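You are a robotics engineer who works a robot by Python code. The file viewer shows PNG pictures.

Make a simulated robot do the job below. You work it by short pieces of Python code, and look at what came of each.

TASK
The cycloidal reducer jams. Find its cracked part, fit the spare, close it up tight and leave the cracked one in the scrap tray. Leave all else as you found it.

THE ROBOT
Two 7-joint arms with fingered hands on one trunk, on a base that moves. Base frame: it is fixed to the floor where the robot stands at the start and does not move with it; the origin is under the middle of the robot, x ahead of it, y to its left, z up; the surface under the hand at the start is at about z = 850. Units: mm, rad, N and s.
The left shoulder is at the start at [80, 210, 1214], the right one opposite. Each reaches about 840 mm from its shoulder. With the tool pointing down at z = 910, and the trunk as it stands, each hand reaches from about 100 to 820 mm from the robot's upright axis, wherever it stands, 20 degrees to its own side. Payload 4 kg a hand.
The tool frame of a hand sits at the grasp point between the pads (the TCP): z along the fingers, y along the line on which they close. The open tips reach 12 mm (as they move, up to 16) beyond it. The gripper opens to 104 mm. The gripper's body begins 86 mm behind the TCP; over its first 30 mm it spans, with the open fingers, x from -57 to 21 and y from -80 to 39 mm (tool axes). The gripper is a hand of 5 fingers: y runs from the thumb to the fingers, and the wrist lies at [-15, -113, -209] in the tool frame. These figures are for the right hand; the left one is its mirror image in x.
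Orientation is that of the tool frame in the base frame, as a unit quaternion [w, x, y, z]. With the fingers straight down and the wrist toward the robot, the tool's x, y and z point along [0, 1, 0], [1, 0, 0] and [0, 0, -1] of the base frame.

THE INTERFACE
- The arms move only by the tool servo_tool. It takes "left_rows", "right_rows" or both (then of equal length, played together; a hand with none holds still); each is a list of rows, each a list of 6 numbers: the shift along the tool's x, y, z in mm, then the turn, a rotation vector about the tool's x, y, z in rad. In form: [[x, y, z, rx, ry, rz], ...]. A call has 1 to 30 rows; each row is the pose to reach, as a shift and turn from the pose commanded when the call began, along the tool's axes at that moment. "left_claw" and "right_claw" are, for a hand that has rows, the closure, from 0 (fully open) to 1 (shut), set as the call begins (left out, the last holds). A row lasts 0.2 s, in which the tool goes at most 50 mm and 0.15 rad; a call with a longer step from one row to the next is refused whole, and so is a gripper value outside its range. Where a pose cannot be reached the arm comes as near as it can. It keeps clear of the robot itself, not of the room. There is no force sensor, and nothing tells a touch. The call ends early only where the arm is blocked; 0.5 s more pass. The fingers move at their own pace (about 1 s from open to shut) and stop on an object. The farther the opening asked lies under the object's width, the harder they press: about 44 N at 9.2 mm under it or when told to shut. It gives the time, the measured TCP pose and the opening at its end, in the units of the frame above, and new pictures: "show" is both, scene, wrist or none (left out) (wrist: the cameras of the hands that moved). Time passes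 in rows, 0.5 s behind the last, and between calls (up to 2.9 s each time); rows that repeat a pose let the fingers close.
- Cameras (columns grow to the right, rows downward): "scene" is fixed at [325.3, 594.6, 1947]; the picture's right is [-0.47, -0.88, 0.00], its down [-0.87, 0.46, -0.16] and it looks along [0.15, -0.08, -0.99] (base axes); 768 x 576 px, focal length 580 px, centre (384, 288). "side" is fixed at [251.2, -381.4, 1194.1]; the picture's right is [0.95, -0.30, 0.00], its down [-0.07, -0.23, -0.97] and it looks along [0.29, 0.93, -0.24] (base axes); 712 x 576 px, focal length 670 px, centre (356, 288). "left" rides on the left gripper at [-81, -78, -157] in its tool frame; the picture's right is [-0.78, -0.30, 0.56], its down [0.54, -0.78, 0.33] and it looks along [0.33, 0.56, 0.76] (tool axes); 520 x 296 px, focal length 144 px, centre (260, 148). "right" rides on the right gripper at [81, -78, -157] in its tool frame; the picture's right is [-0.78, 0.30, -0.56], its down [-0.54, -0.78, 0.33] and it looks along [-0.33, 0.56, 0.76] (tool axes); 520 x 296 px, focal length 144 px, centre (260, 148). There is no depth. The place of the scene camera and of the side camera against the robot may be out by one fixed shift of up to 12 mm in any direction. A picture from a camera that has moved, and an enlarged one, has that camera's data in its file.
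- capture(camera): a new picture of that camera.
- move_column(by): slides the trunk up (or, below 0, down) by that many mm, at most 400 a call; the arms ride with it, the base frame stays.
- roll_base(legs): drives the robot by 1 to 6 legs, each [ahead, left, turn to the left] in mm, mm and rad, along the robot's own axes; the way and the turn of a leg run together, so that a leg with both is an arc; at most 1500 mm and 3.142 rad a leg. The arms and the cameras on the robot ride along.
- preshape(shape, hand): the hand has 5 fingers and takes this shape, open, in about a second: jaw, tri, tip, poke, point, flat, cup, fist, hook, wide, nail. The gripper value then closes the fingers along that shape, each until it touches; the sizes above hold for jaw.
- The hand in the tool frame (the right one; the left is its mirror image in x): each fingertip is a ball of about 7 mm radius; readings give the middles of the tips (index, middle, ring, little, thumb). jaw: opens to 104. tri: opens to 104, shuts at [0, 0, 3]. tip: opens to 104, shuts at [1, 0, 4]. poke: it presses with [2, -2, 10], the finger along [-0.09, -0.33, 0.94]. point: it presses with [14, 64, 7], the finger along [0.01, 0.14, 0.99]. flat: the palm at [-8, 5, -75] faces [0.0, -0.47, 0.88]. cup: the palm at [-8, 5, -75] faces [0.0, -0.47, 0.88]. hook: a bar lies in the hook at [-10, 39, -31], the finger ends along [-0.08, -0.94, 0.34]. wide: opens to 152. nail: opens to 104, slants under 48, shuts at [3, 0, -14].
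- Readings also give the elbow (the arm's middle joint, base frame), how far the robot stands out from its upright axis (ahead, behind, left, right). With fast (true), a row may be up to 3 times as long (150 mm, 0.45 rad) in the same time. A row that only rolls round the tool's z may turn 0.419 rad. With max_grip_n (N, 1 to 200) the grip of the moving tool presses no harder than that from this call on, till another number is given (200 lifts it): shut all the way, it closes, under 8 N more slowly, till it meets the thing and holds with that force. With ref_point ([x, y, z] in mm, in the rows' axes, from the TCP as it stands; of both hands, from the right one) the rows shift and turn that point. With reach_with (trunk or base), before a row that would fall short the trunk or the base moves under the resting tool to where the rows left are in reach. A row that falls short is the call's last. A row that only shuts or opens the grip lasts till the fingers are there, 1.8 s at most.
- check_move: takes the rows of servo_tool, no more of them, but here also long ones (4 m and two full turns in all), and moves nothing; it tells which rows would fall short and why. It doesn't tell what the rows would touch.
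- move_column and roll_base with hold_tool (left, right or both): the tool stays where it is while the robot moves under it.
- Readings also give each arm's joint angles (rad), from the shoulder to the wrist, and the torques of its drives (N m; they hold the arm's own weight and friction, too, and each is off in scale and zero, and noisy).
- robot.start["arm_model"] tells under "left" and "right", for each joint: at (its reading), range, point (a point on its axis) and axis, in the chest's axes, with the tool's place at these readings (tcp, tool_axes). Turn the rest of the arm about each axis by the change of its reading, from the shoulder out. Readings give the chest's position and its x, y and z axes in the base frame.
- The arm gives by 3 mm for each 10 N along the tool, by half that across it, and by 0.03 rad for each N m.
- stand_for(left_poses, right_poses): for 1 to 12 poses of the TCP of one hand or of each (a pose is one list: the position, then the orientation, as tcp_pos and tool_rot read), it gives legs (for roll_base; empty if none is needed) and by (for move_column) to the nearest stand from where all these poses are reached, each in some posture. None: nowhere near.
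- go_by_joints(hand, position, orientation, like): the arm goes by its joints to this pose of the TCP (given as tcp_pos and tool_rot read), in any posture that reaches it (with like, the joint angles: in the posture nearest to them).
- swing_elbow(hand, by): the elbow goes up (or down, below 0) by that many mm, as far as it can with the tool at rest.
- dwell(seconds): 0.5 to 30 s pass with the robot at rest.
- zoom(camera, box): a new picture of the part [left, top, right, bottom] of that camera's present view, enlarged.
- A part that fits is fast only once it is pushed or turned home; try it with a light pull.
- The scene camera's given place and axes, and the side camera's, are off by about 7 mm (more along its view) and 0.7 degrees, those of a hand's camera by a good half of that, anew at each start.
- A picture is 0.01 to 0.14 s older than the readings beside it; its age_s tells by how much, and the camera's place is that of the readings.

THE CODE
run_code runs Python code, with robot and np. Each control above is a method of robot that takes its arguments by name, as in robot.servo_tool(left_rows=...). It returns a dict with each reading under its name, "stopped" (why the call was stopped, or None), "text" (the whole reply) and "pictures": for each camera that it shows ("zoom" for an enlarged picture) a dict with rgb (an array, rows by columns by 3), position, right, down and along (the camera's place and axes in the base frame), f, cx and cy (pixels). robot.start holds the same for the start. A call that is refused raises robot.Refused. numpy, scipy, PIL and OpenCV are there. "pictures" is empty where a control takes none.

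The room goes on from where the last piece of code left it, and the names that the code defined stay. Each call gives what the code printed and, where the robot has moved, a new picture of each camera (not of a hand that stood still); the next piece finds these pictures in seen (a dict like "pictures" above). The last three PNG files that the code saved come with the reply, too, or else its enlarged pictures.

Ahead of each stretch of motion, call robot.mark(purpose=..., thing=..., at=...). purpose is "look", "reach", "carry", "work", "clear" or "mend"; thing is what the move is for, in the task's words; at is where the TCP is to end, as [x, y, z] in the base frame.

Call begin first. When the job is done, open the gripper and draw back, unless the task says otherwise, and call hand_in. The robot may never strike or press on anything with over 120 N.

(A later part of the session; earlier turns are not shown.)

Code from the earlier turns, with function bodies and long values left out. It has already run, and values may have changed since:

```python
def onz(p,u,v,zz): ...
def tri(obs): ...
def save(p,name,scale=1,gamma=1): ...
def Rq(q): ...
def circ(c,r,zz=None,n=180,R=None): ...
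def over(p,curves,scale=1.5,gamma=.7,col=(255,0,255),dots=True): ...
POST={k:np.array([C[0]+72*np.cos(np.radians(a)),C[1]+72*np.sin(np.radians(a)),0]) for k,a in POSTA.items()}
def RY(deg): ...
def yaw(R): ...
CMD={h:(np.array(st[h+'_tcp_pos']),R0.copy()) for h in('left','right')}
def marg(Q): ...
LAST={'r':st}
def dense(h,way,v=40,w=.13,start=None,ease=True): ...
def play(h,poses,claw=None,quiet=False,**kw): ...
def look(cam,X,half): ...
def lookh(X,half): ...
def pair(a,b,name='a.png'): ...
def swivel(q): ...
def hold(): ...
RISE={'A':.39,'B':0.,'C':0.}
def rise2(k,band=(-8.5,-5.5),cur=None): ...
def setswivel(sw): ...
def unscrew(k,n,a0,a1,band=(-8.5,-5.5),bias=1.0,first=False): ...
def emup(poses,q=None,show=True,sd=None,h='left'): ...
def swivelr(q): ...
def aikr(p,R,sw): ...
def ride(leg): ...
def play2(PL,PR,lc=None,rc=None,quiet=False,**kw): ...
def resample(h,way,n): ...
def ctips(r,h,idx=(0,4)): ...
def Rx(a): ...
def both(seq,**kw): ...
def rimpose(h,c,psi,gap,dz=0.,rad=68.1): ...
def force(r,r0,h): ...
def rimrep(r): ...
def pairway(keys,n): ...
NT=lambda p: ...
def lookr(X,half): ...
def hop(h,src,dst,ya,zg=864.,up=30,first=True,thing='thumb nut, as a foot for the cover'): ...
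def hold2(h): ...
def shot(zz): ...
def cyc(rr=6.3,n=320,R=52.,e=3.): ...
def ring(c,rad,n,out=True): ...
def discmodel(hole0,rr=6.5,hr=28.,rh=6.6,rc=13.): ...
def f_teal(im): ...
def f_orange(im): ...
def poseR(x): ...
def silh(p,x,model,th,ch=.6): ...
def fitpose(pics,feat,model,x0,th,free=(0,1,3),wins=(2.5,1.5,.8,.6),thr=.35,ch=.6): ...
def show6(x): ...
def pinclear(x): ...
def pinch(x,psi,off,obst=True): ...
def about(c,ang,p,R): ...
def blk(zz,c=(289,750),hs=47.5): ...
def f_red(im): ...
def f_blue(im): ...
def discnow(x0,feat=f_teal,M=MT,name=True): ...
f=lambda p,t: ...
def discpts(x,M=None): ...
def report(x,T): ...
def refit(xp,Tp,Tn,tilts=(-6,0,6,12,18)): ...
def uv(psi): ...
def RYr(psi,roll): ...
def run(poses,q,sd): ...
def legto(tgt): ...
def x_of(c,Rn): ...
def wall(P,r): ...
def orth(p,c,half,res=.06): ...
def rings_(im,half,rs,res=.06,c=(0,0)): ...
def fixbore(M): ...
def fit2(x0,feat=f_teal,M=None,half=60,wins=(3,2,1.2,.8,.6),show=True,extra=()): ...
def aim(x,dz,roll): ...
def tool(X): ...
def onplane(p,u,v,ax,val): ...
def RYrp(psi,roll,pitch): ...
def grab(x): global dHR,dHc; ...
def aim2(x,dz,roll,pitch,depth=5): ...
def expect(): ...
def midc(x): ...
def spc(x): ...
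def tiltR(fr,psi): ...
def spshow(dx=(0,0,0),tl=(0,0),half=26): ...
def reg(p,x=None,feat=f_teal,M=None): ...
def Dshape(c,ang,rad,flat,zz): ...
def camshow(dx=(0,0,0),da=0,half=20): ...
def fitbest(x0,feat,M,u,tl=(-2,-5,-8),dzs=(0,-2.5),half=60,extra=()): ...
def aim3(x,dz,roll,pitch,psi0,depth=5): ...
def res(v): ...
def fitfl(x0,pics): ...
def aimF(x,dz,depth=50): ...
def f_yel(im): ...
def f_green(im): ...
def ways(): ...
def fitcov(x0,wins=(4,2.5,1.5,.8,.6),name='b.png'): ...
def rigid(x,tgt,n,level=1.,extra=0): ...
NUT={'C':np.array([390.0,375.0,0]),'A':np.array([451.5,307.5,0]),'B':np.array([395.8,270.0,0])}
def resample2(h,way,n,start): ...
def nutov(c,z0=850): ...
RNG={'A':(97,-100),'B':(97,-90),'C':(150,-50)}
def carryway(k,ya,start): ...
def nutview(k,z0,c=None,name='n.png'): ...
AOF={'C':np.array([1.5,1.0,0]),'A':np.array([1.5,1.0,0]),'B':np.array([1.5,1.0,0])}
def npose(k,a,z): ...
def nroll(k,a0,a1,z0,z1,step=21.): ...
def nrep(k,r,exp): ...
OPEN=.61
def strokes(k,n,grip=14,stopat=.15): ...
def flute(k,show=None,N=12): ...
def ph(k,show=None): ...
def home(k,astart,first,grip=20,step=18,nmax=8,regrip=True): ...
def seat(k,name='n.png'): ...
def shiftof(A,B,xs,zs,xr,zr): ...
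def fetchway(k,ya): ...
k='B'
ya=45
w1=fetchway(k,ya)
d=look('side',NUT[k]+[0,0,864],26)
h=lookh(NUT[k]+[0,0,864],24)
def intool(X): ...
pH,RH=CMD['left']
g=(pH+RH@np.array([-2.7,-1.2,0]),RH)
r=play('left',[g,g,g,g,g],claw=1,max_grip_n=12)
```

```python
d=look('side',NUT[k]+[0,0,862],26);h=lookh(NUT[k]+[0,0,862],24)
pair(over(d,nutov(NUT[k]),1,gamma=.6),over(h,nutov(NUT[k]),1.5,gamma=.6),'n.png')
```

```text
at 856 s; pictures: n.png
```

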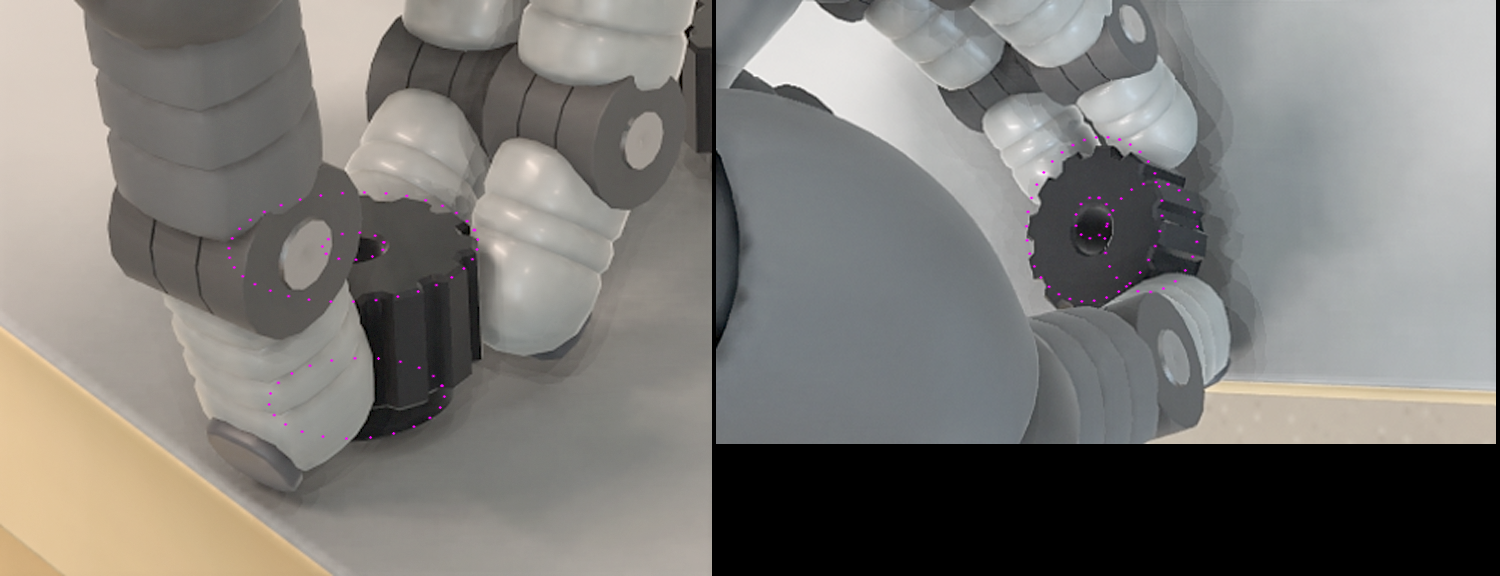

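```python
NUT[k][:2]=CMD['left'][0][:2]
def carryway(k,ya,start):
    n=NUT[k];p=npose(k,RNG[k][0],0)[0];u=(p-n)/np.linalg.norm(p-n);a0=RNG[k][0]
    mid=n+u*((470-n[1])/u[1])
    return dense('left',[(n+[0,0,885],RY(ya)),(n+u*18+[0,0,925],RY(ya+2)),(mid+[0,0,1003],RY(ya+.3*(a0-ya))),(p-u*12+[0,0,1003],RY(a0-3)),(p+[0,0,998],RY(a0)),(p+[0,0,993.5],RY(a0))],v=[12,30,40,36,14,6],w=.14,start=start)
w2=carryway(k,ya,CMD['left']);emup(w2)
robot.mark(purpose='carry',thing='thumb nut of the reducer',at=list(map(float,POST[k]+[0,0,982])))
r=play('left',w2);print(r['left_fingertips'],r['left_joint angles'],swivel(np.array(r['left_joint angles'])))
def close2(k):
    h=lookh(POST[k]+[0,0,980],16);d=look('side',POST[k]+[0,0,980],24)
    save(over(h,[circ(POST[k],3,z,16) for z in(963.7,976)],2,gamma=.45),'h.png');save(over(d,[circ(POST[k],3,z,16) for z in(963.7,976,995.5)],1,gamma=.45),'d.png');return h,d
h,d=close2(k)
```

```text
left rows 16 ok True min margin 0.12 (j6 row 13) min|q6| 1.64 end [ 0.93  1.   -1.47  1.73  0.36 -1.87  1.68] sw 60 elbow [  33.  540. 1141.]
t=859.9 left tcp [322.5 596.  993.3] yaw 97.3 err [ 0.62  1.16 -0.2 ] rot err deg [ 0.12 -0.11  0.34] w 16.9 stopped None
[[-9.0, 10.9, 3.1], [9.8, 14.8, 3.4], [25.6, -5.0, -64.8], [37.6, -4.6, -71.8], [-0.6, -17.1, 1.5]] [0.927, 0.99, -1.463, 1.745, 0.351, -1.887, 1.688] 60.19323875052765
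at 860 s; pictures: scene, left, side, h.png, d.png
```

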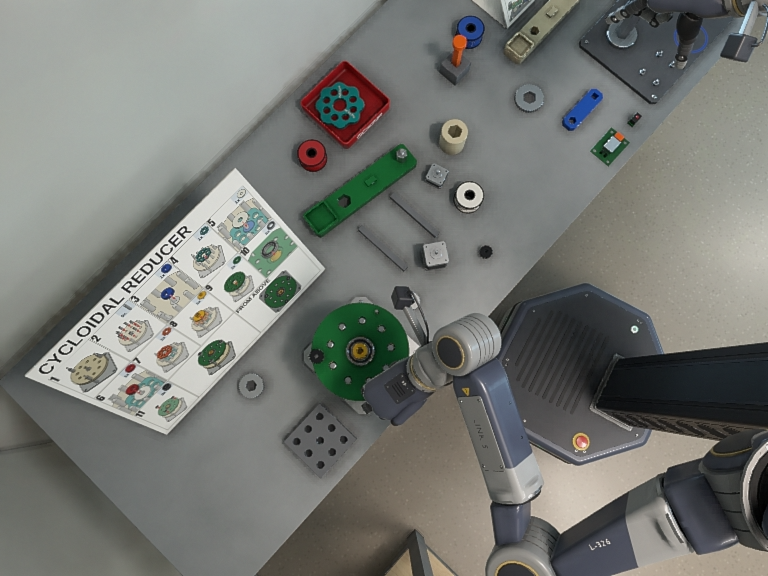

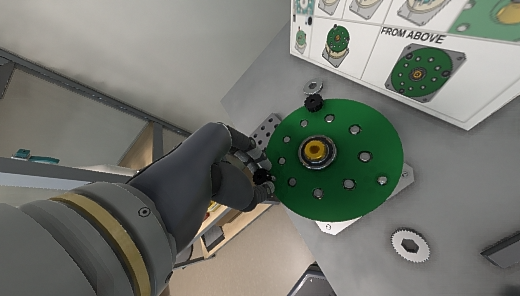

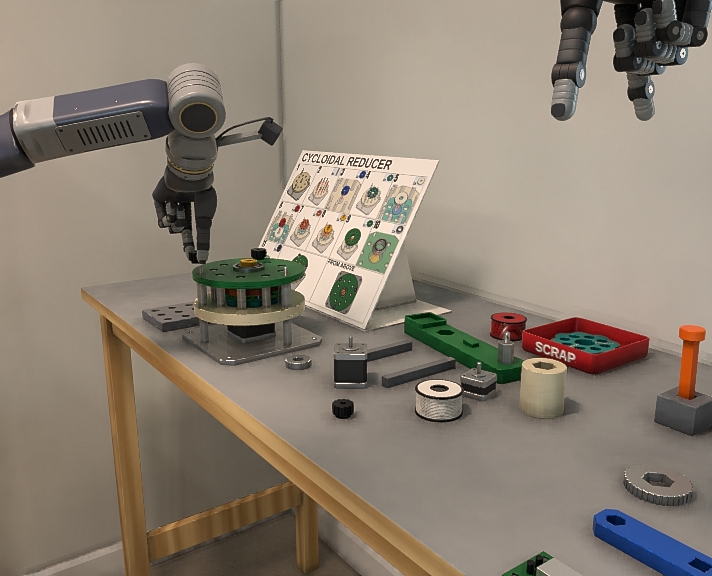

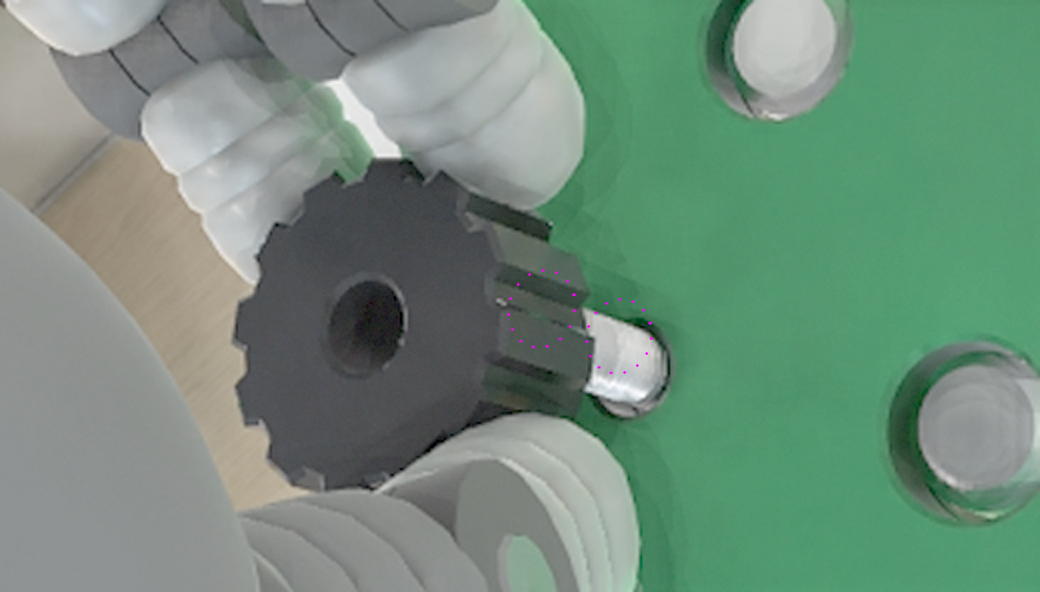

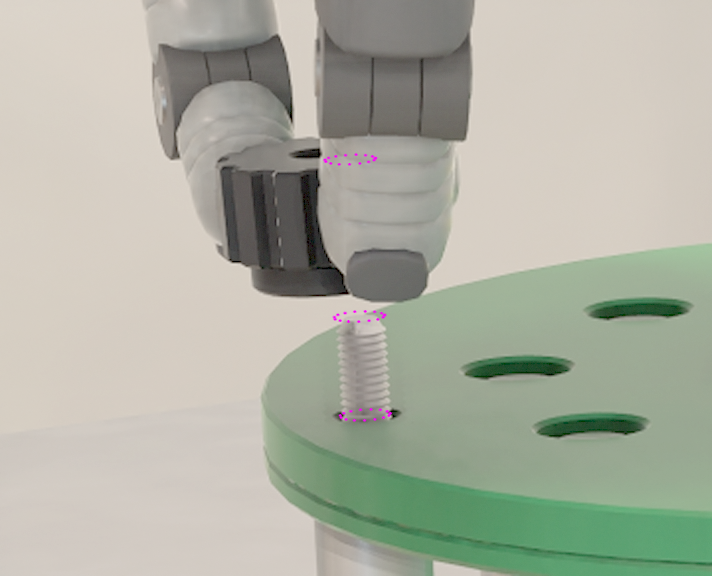

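```python
Xn,e=tri([(h,367/2,325/2),(d,318,153)]);Xs,e2=tri([(h,629/2,367/2),(d,366,415)])
print(Xn,e,Xs,e2,Xn-Xs)
print('hand only',onz(h,367/2,325/2,996.2)-onz(h,629/2,367/2,963.7), intool(onz(h,367/2,325/2,996.2)))
c=POST[k]+(Xn-Xs)*[1,1,0];z0=980.2
def nutfull(c,z0): return [circ(c,12.3,z0+16.0,60),circ(c,3.5,z0+16.0,18),circ(c,12.3,z0+4.0,60),circ(c,9.3,z0,40)]
pair(over(d,nutfull(c,z0),1,gamma=.5),over(h,nutfull(Xn,z0),1.5,gamma=.5),'n.png')
```

```text
[316.97 591.73 997.05] [np.float64(0.38943973346823485), np.float64(0.3894397334681122)] [320.78 592.9  964.18] [np.float64(0.2516003084382643), np.float64(0.2516003084382109)] [-3.82 -1.18 32.88]
hand only [-3.93 -1.06 32.5 ] [ 6.06 -3.32 -2.92]
at 860 s; pictures: n.png
```

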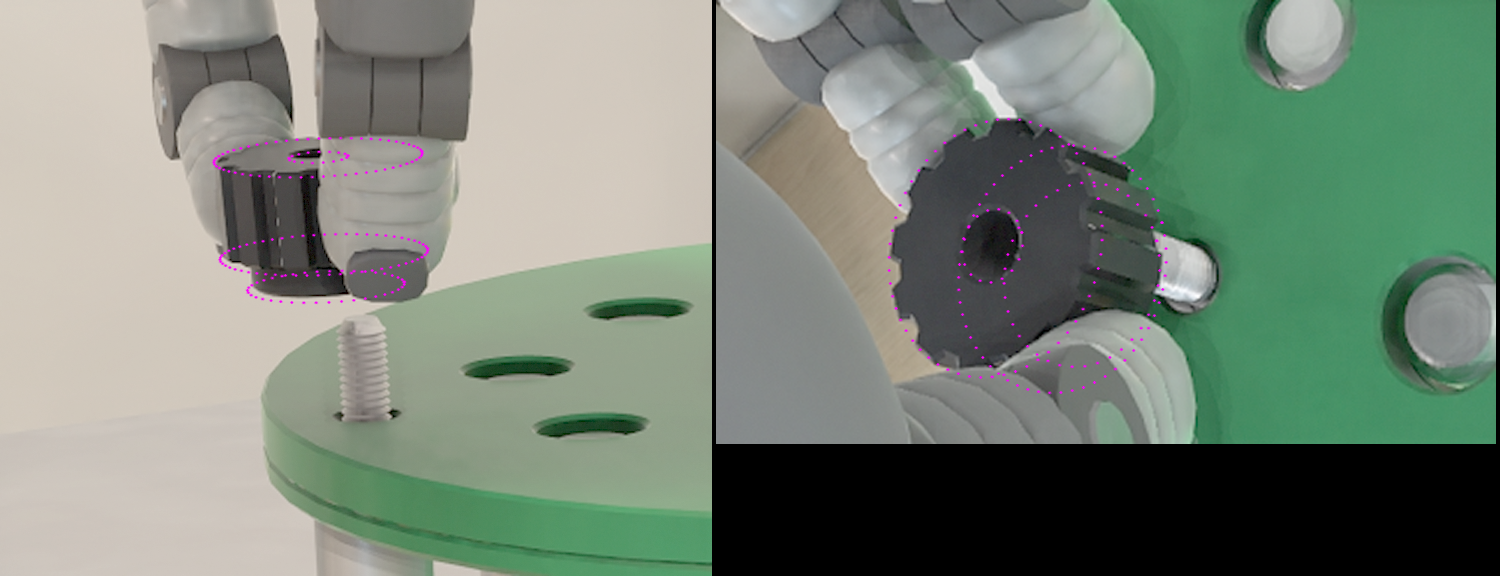

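```python
NIT0=np.array([-.5,1.8,0]);NIT=np.array([2.1,-.6,0]);tgt=CMD['left'][0]+[3.4,1.1,0]
AOF[k]=(tgt-POST[k]+RY(97)@NIT)*[1,1,0];print(AOF[k]);r0=LAST['r']
r=play('left',[npose(k,97,z) for z in(993,991.5,989,986.5,984,982,980.7)]);print(r['left_fingertips'],force(r,r0,'left'))
d,h=nutview(k,967.8)
RISE[k]=3.5;print(rise2(k)[:2])
```

```text
[ 2.61 -0.6   0.  ]
t=864.0 left tcp [324.5 595.7 979.6] yaw 97.3 err [-0.78 -0.24 -1.1 ] rot err deg [ 0.02 -0.34  0.34] w 15.3 stopped None
[[-9.2, 11.1, 3.5], [9.6, 15.3, 4.2], [25.6, -5.0, -64.8], [37.6, -4.6, -71.8], [-0.5, -16.5, 3.0]] [-1.47 -1.45 -2.51]
(4.26, 1.3)
at 865 s; pictures: scene, left, side, n.png
```

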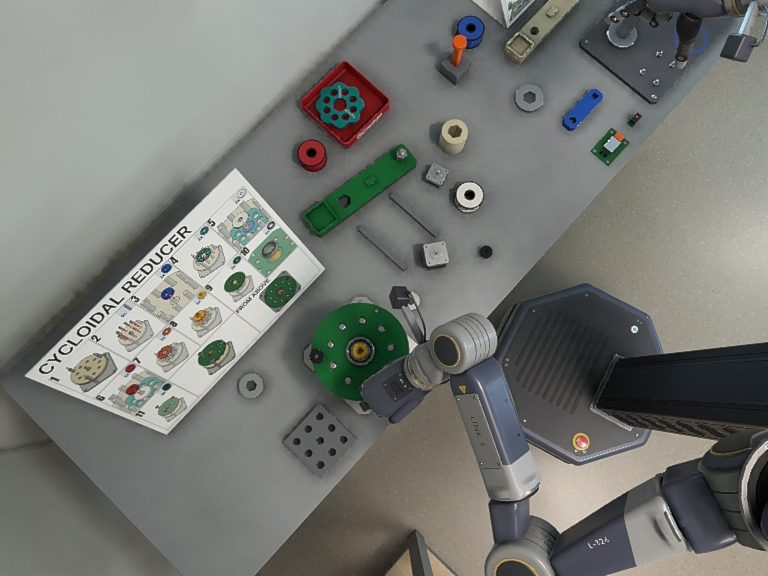

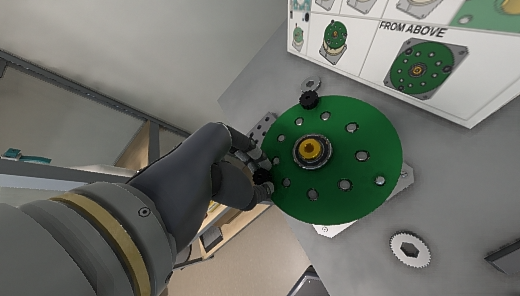

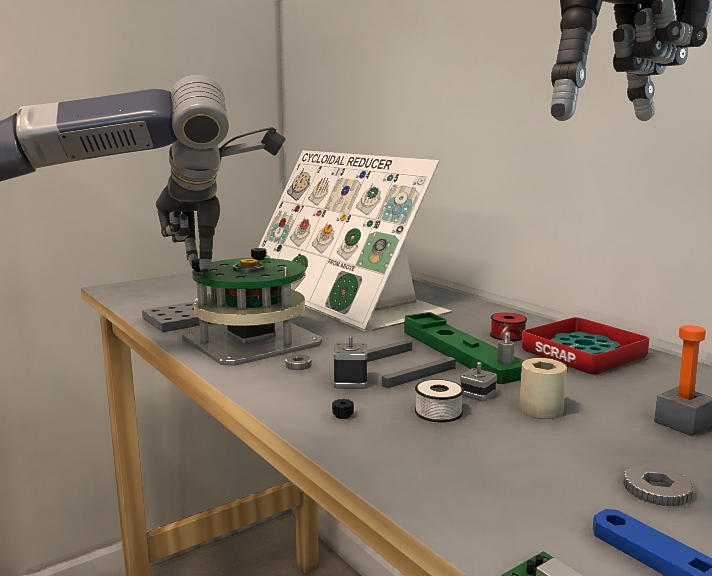

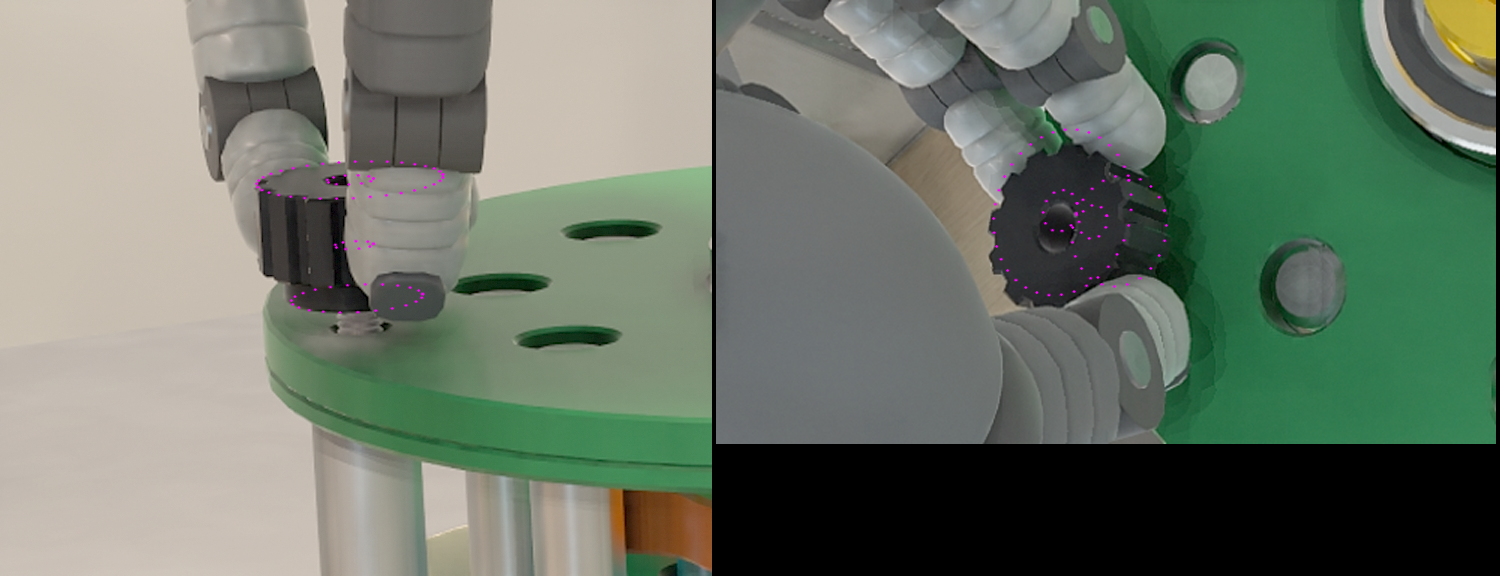

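```python
robot.mark(purpose='work',thing='thumb nut of the reducer',at=list(map(float,POST[k]+[0,0,977.8])))
RNG['B']=(97,-92);a0,a1=RNG[k];w=nroll(k,a0,a1,980.3,979.6);emup(w)
r=play('left',w,quiet=True);m,cur=nrep(k,r,4.11-(a0-a1)/360)
NIT=NIT0.copy();AOF[k]=np.array([2.2,0.,0])
assert abs(m-RISE[k])<.6
r=strokes(k,2);d,h=nutview(k,963.7+RISE[k])
```

```text
left rows 10 ok True min margin 0.27 (j6 row 9) min|q6| 0.76 end [ 0.8   1.36 -1.63  0.85  2.   -1.73 -2.12] sw 88 elbow [  73.  580. 1241.]
t=867.8 rise 3.77 (exp 3.59, edge 0.1) sw 85 marg 0.27 w 15.2 yawerr 0.51 err [-1.95 -0.16 -0.5 ] tq [0.86, 0.44, -0.42] [ -9.5  12.    9.3  14.1  -2.5 -17. ]
Traceback (most recent call last):
  File "code204", line 6, in <module>
    r=strokes(k,2);d,h=nutview(k,963.7+RISE[k])
  File "code189", line 6, in strokes
    play('left',hold2('left')+nroll(k,a,a0,zc,zg),claw=OPEN,quiet=True)
    ~~~~^^^^^^^^^^^^^^^^^^^^^^^^^^^^^^^^^^^^^^^^^^^^^^^^^^^^^^^^^^^^^^^
  File "code18", line 24, in play
    r=robot.servo_tool(**a,**kw);LAST['r']=r
Refused: row 2 steps farther than a row can; nothing moved
at 868 s; pictures: scene, left, side, 838_zoom.png
```

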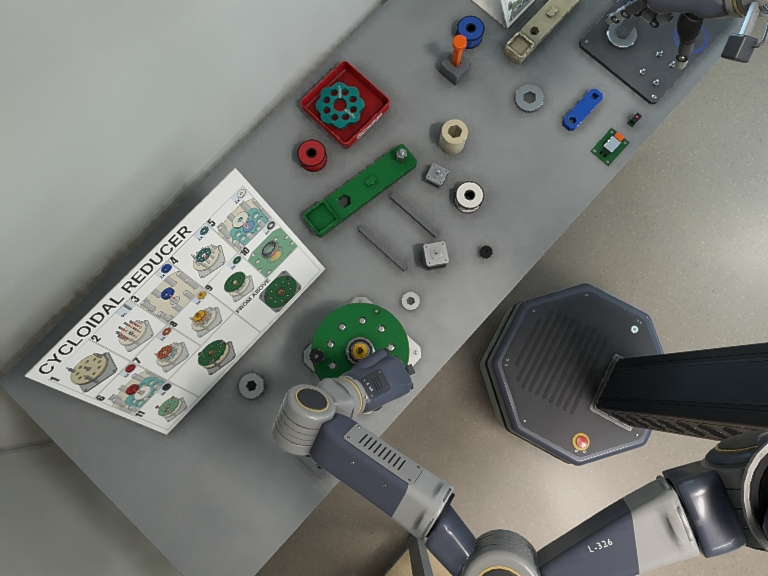

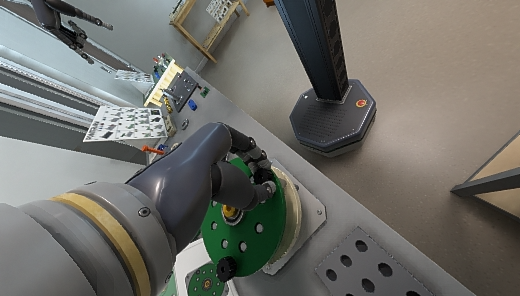

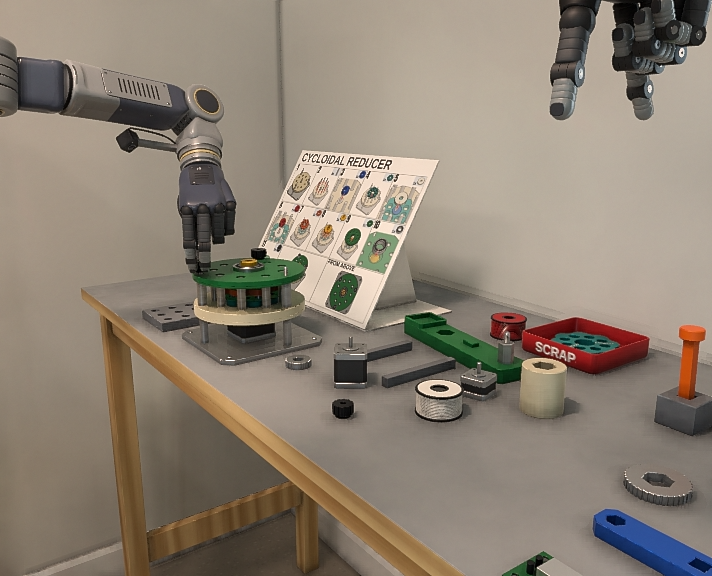

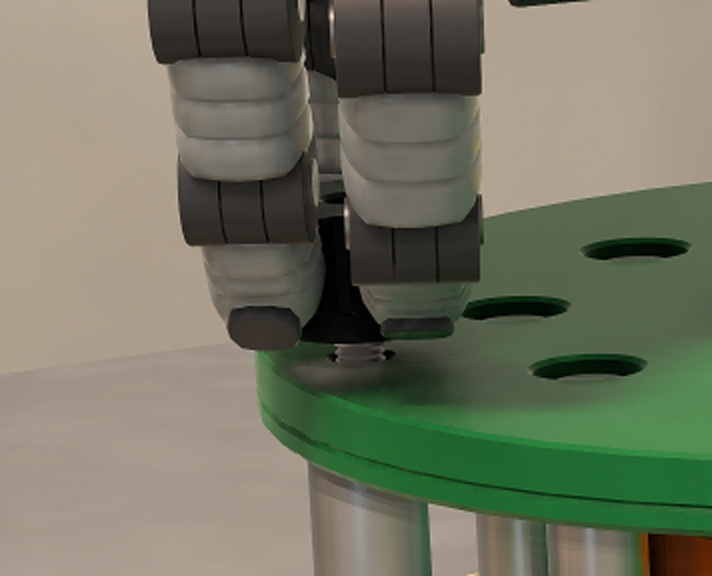

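```python
def blend(rows,k,a,zc):
    d0=CMD['left'][0]-npose(k,a,zc)[0];n=len(rows)
    return [(p+d0*(1-(i+1)/n),R) for i,(p,R) in enumerate(rows)]
def strokes(k,n,grip=14,stopat=.12):
    a0,a1=RNG[k];e=(a0-a1)/360
    for i in range(n):
        if RISE[k]-e<stopat:break
        a=yaw(CMD['left'][1]);zc=CMD['left'][0][2];zg=977.8+RISE[k]
        if abs(a-a0)>1: r=play('left',hold2('left')+blend(nroll(k,a,a0,zc,zg),k,a,zc),claw=OPEN,quiet=True)
        m,cur=nrep(k,LAST['r'],RISE[k]);q=np.array(LAST['r']['left_joint angles'])
        if abs(m-RISE[k])>.6 or marg(q)<.03 or swivel(q)>100:print('check');break
        r=play('left',hold2('left')+nroll(k,a0,a1,zg,zg-e-.2),claw=1,max_grip_n=grip,quiet=True)
        RISE[k]-=e;q=np.array(r['left_joint angles']);print('   end: sw %.0f marg %.2f w %.1f'%(swivel(q),marg(q),r['left_width']),np.array(r['left_fingertips'])[[0,1,4],:2].ravel())
        if marg(q)<.03 or swivel(q)>102 or r['left_width']<10: print('check');break
    return LAST['r']
r=strokes(k,3);d,h=nutview(k,963.7+RISE[k])
```

```text
t=873.8 rise 3.46 (exp 3.59, edge 1.5) sw 62 marg 0.16 w 39.5 yawerr 0.22 err [-0.28 -0.44 -0.99] tq [-0.86, -0.21, -0.08] [ -8.9  28.    8.7  27.6   0.3 -28.4]
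   end: sw 86 marg 0.27 w 17.8 [ -9.   16.    8.4  16.6  -0.3 -14.7]
t=881.6 rise 2.98 (exp 3.06, edge 2.9) sw 64 marg 0.17 w 40.1 yawerr 0.22 err [ 0.22 -0.84 -0.66] tq [-0.79, -0.19, -0.09] [ -7.4  27.2   8.6  27.3  -0.1 -28.1]
   end: sw 87 marg 0.27 w 15.2 [-10.3  13.9   9.5  13.7  -2.1 -17.3]
t=889.6 rise 2.56 (exp 2.54, edge 2.5) sw 66 marg 0.18 w 41.4 yawerr 0.34 err [ 0.12 -0.94 -0.73] tq [-0.82, -0.21, -0.08] [ -9.2  26.8   9.8  28.    0.6 -27.5]
   end: sw 88 marg 0.29 w 18.8 [ -9.9  15.5   8.8  16.1  -1.  -15.7]
at 894 s; pictures: scene, left, side, n.png
```

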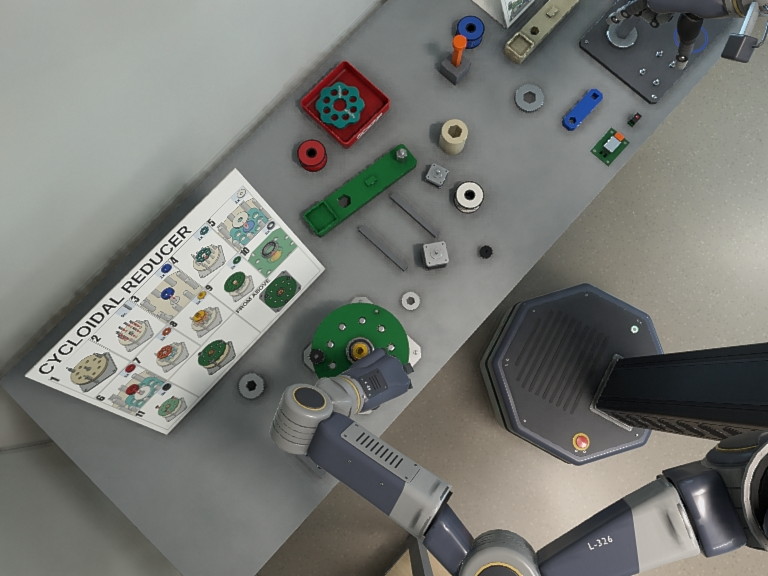

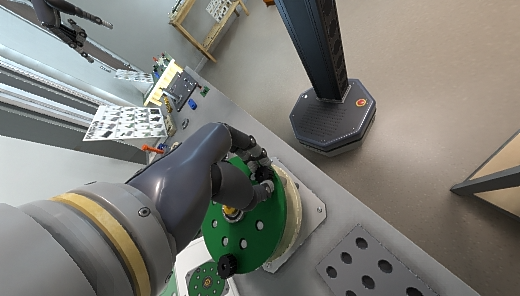

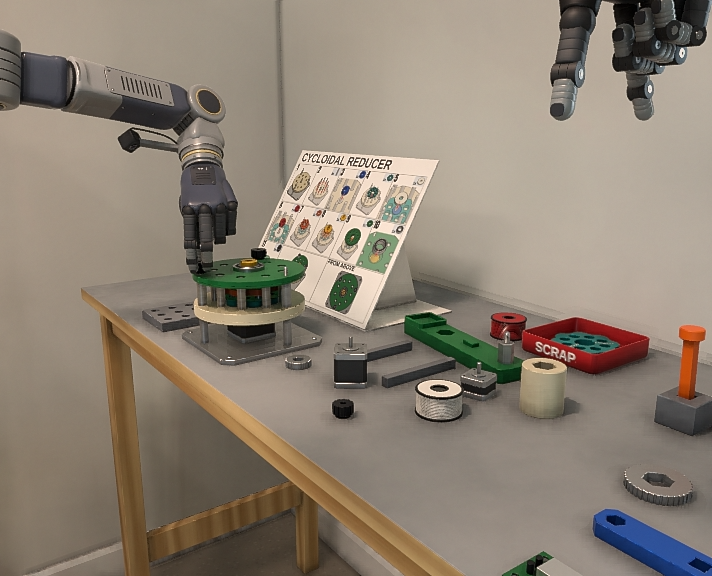

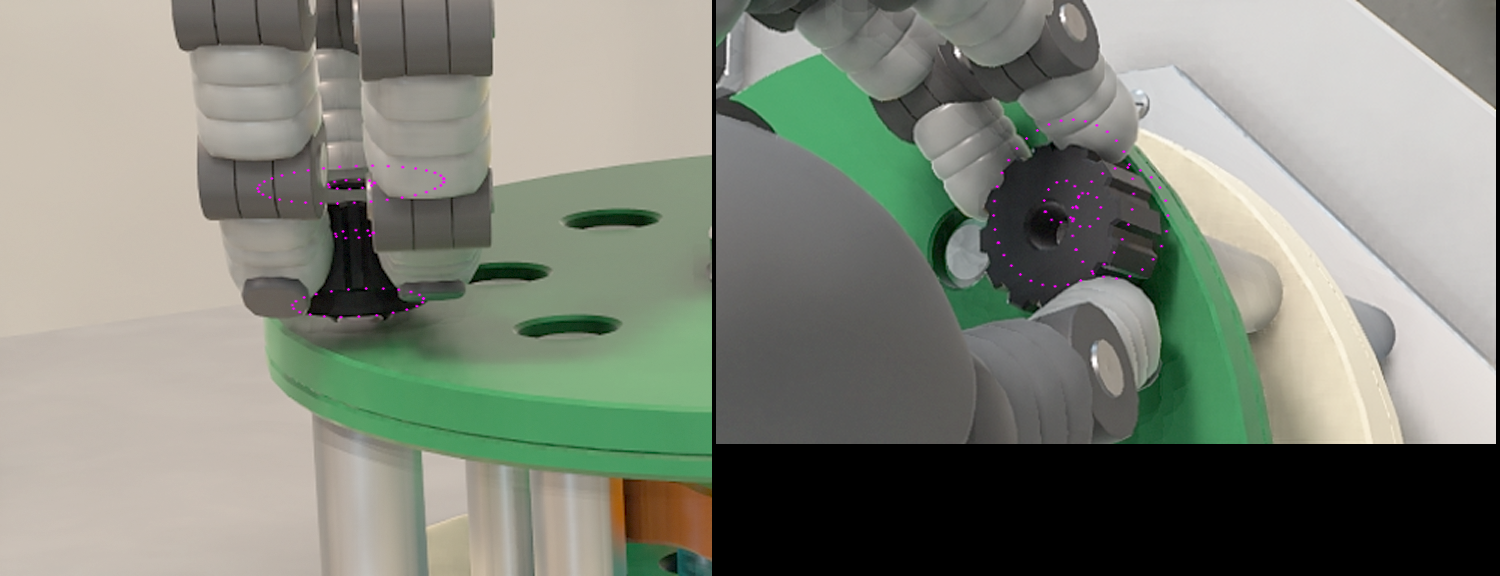

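```python
r=strokes(k,3)
a0,a1=RNG[k];zc=CMD['left'][0][2];zg=977.8+RISE[k]
r=play('left',hold2('left')+nroll(k,a1,a0,zc,zg),claw=OPEN,quiet=True);m,cur=nrep(k,r,RISE[k])
A,B,xs,zs=seat(k)
```

```text
t=900.0 rise 2.21 (exp 2.01, edge 2.0) sw 69 marg 0.20 w 40.6 yawerr 0.22 err [-0.78 -0.24 -0.51] tq [-0.81, -0.27, -0.12] [ -8.3  27.2   8.5  26.7  -0.7 -28. ]
   end: sw 87 marg 0.27 w 16.9 [ -9.6  14.9   8.5  15.7  -1.4 -16.6]
t=908.6 rise 1.68 (exp 1.49, edge 1.2) sw 66 marg 0.18 w 39.4 yawerr 0.11 err [-0.18 -0.04 -0.88] tq [-0.93, -0.22, 0.01] [ -9.   26.9   8.9  28.2  -0.1 -27.8]
   end: sw 88 marg 0.29 w 18.4 [ -9.2  16.5   8.5  17.4  -2.3 -14.2]
t=916.6 rise 0.73 (exp 0.96, edge 1.4) sw 68 marg 0.20 w 38.7 yawerr 0.22 err [ 1.12 -0.04 -1.16] tq [-0.77, -0.28, -0.11] [ -9.3  26.7   8.7  27.9   0.3 -28.3]
   end: sw 87 marg 0.28 w 16.9 [ -9.1  15.2   9.3  15.6  -2.7 -14.9]
t=924.6 rise 0.16 (exp 0.44, edge 0.9) sw 66 marg 0.18 w 41.0 yawerr 0.45 err [ 0.92 -1.24 -1.23] tq [-0.75, -0.29, -0.09] [ -9.2  26.8   8.3  27.   -0.4 -28.1]
at 925 s; pictures: scene, left, side, n.png
```

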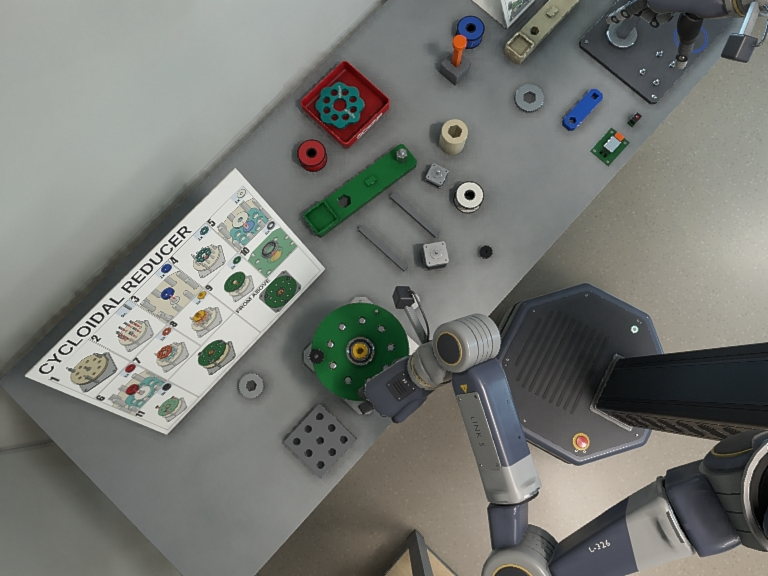

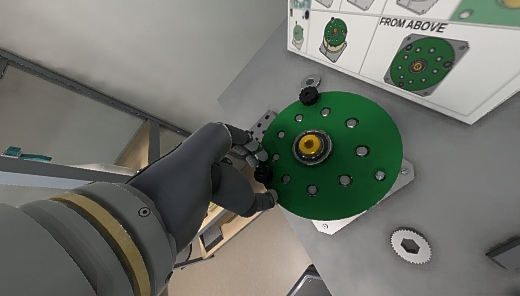

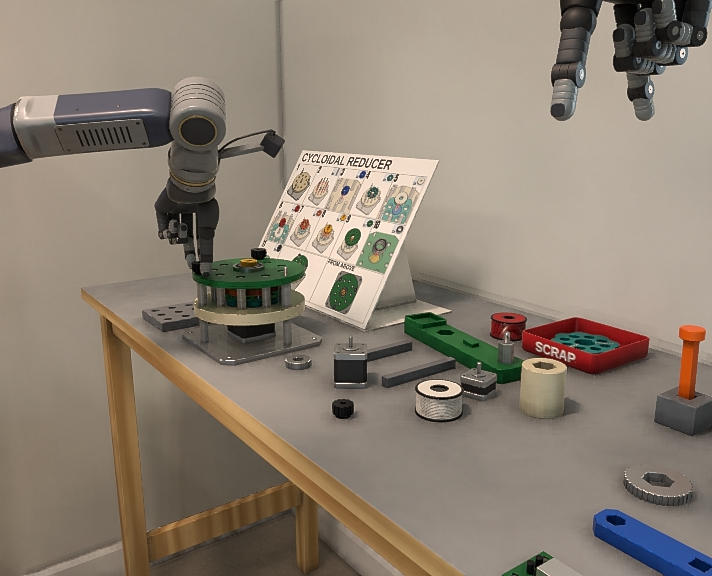

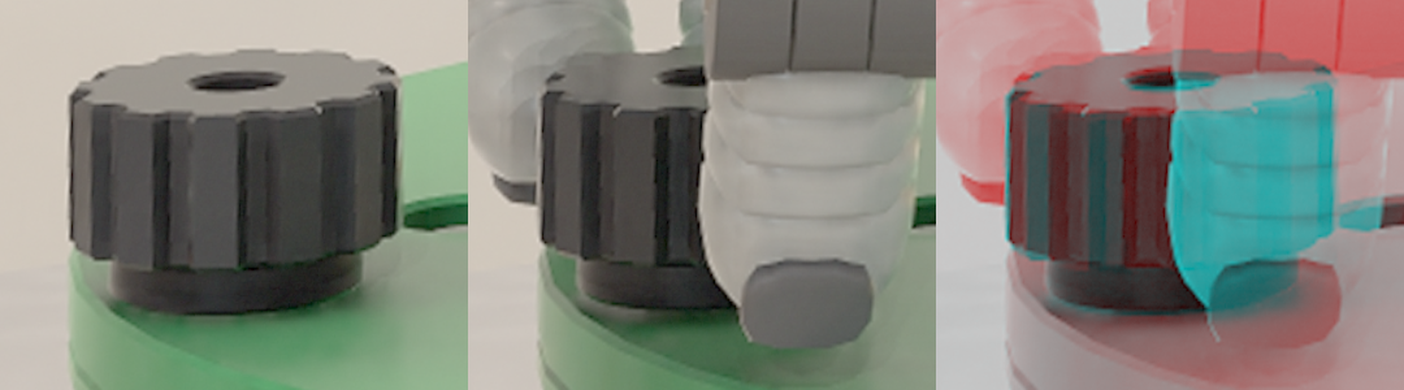

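```python
print('bore',shiftof(A,B,xs,zs,(-5,-.8),(978.4,981.2)),'collar',shiftof(A,B,xs,zs,(-8,-1),(961,963.8)))
```

```text
bore (np.float64(0.144), np.float64(0.409), np.float64(0.981)) collar (np.float64(-0.407), np.float64(0.398), np.float64(0.748))
at 925 s; pictures: none, as the robot has not moved
```

```python
def home2(k,steps,grip=20,close=True,lim=8):
    a=yaw(CMD['left'][1]);zc=CMD['left'][0][2];zg=977.9;RISE[k]=0.1
    if close: r=play('left',hold2('left'),claw=1,max_grip_n=grip,quiet=True)
    p0,am,h=ph(k);ims=[h];print('start phase %.1f amp %.2f'%(p0,am),np.array(LAST['r']['left_fingertips'])[[0,1,4],:2].ravel(),LAST['r']['left_joint torques'][4:])
    for da in steps:
        r=play('left',nroll(k,a,a-da,zc,zg,step=18),quiet=True);a-=da;zc=zg
        p,am,h=ph(k);ims.append(h);sl=(p-p0+22)%30-22;R=Rq(r['left_tool_rot']);ye=yaw(R)-yaw(CMD['left'][1])
        print('yaw %.0f phase %.1f slip %.1f amp %.2f yawerr %.2f w %.1f'%(a,p,sl,am,ye,r['left_width']),np.array(r['left_fingertips'])[[0,1,4],:2].ravel(),r['left_joint torques'][4:])
        if abs(sl)>lim or r['left_width']<10:break
    T=[over(h,[],1,gamma=.45)[:,110:410] for h in ims[-8:]];T+=[T[0]*0]*(-len(T)%4)
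    save(np.vstack([np.hstack(T[i:i+4]) for i in range(0,len(T),4)]),'h.png');return r
r=home2(k,[140,25,24],grip=18)
```

```text
start phase 9.8 amp 0.05 [ -8.8  17.2  10.1  18.   -0.2 -14.3] [-0.92, -0.71, -0.13]
yaw -43 phase -9.5 slip -19.3 amp 0.03 yawerr 0.03 w 18.1 [ -8.8  17.2  10.   17.5  -0.5 -13.9] [1.1, 0.72, -0.12]
at 933 s; pictures: scene, left, side, h.png
```

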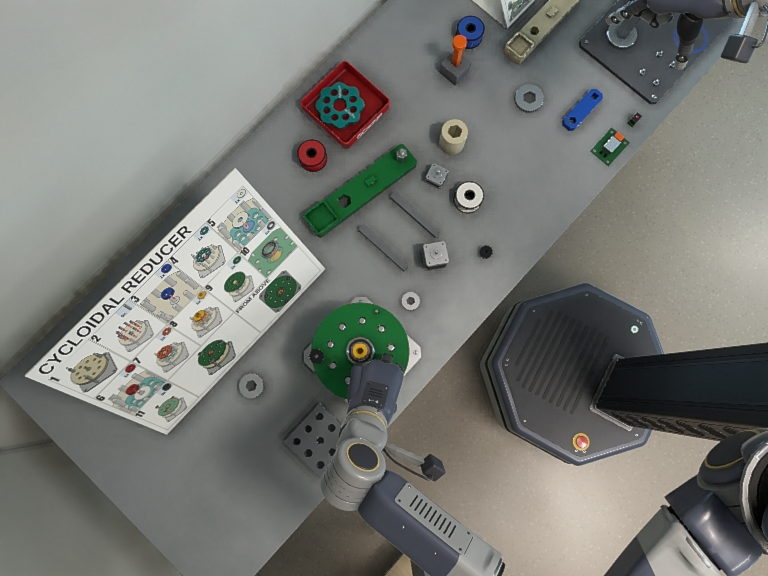

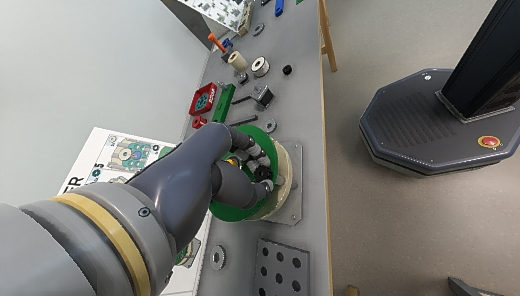

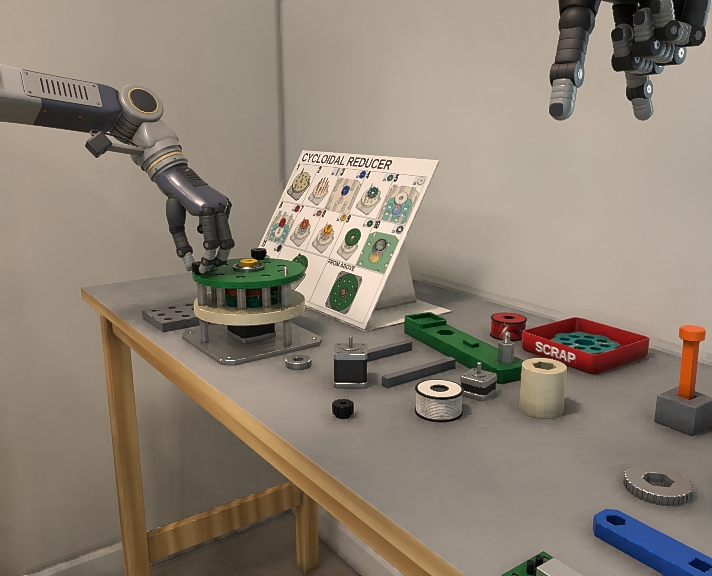

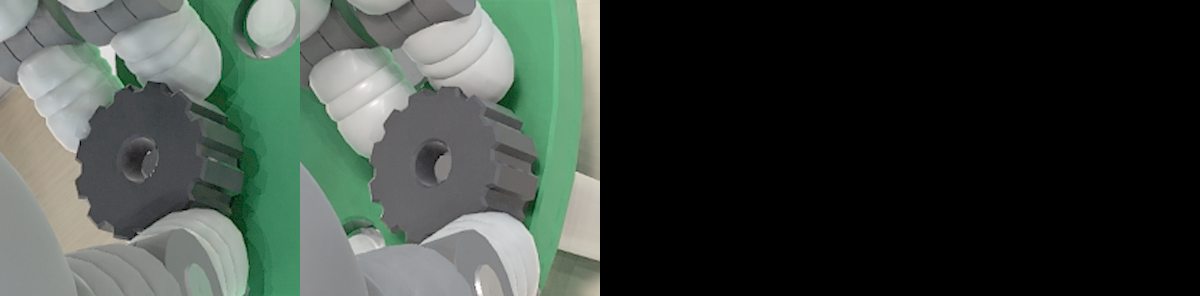

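```python
r=home2(k,[25,24],close=False,lim=99)
```

```text
start phase -5.1 amp 0.05 [ -8.8  17.2  10.   17.5  -0.5 -13.9] [1.1, 0.72, -0.12]
yaw -68 phase -6.8 slip -1.6 amp 0.05 yawerr 0.60 w 18.1 [ -8.8  17.2   8.   18.2  -0.2 -14.5] [1.27, 0.08, -0.14]
yaw -92 phase 10.8 slip -14.0 amp 0.04 yawerr 0.40 w 18.0 [ -8.8  17.2   8.   18.2  -0.7 -14.1] [1.29, -0.39, -0.08]
at 940 s; pictures: scene, left, side, h.png
```

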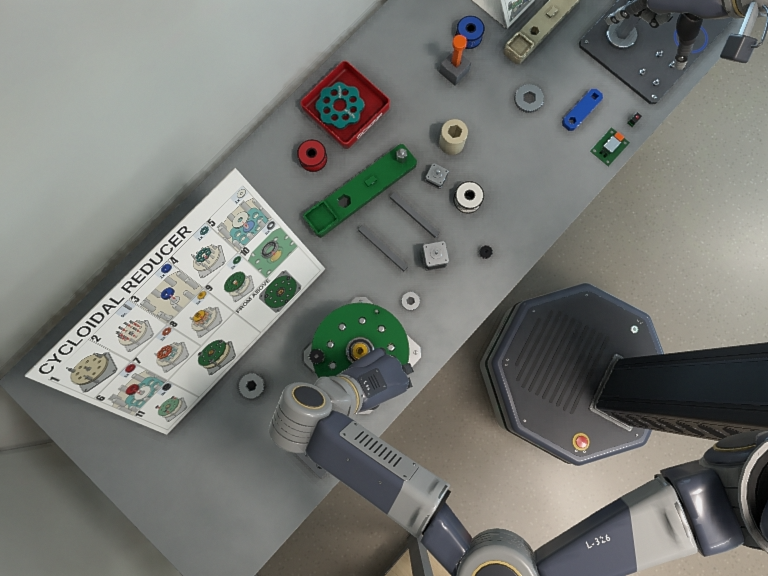

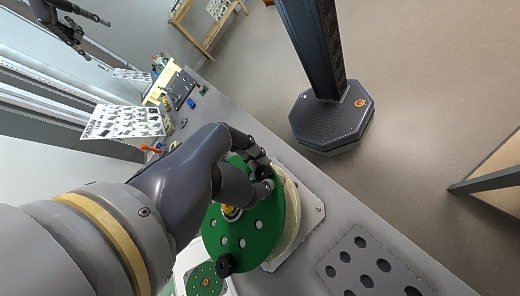

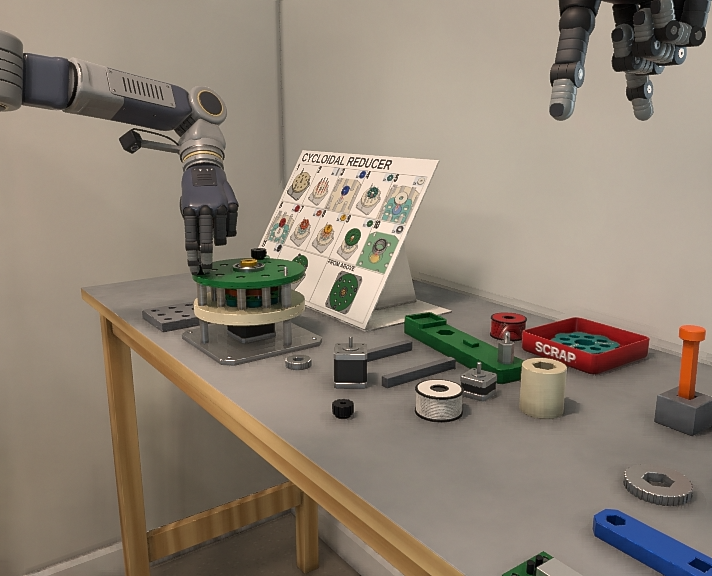

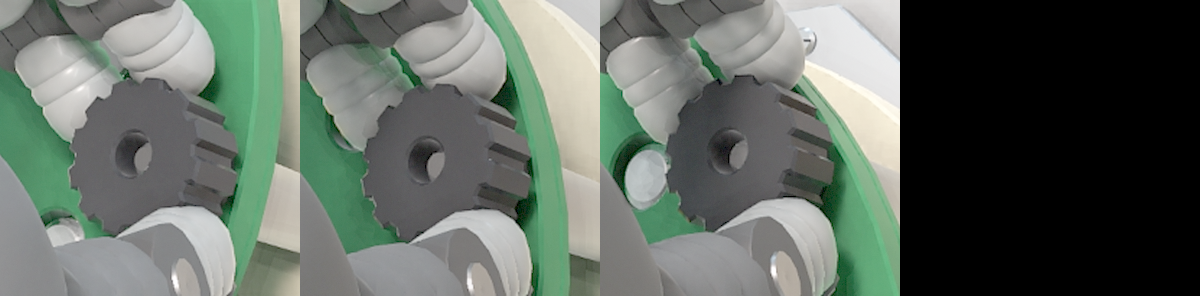

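```python
r=play('left',hold2('left')+nroll(k,-92,0,977.9,977.9),claw=OPEN,quiet=True)
A,B,xs,zs=seat(k)
print('bore',shiftof(A,B,xs,zs,(-5,5.5),(978.4,981.2)),'flutes',shiftof(A,B,xs,zs,(-6,6),(968,976)))
```

```text
bore (np.float64(-0.048), np.float64(-0.07), np.float64(0.988)) flutes (np.float64(0.681), np.float64(-0.522), np.float64(0.935))
at 945 s; pictures: scene, left, side, n.png
```

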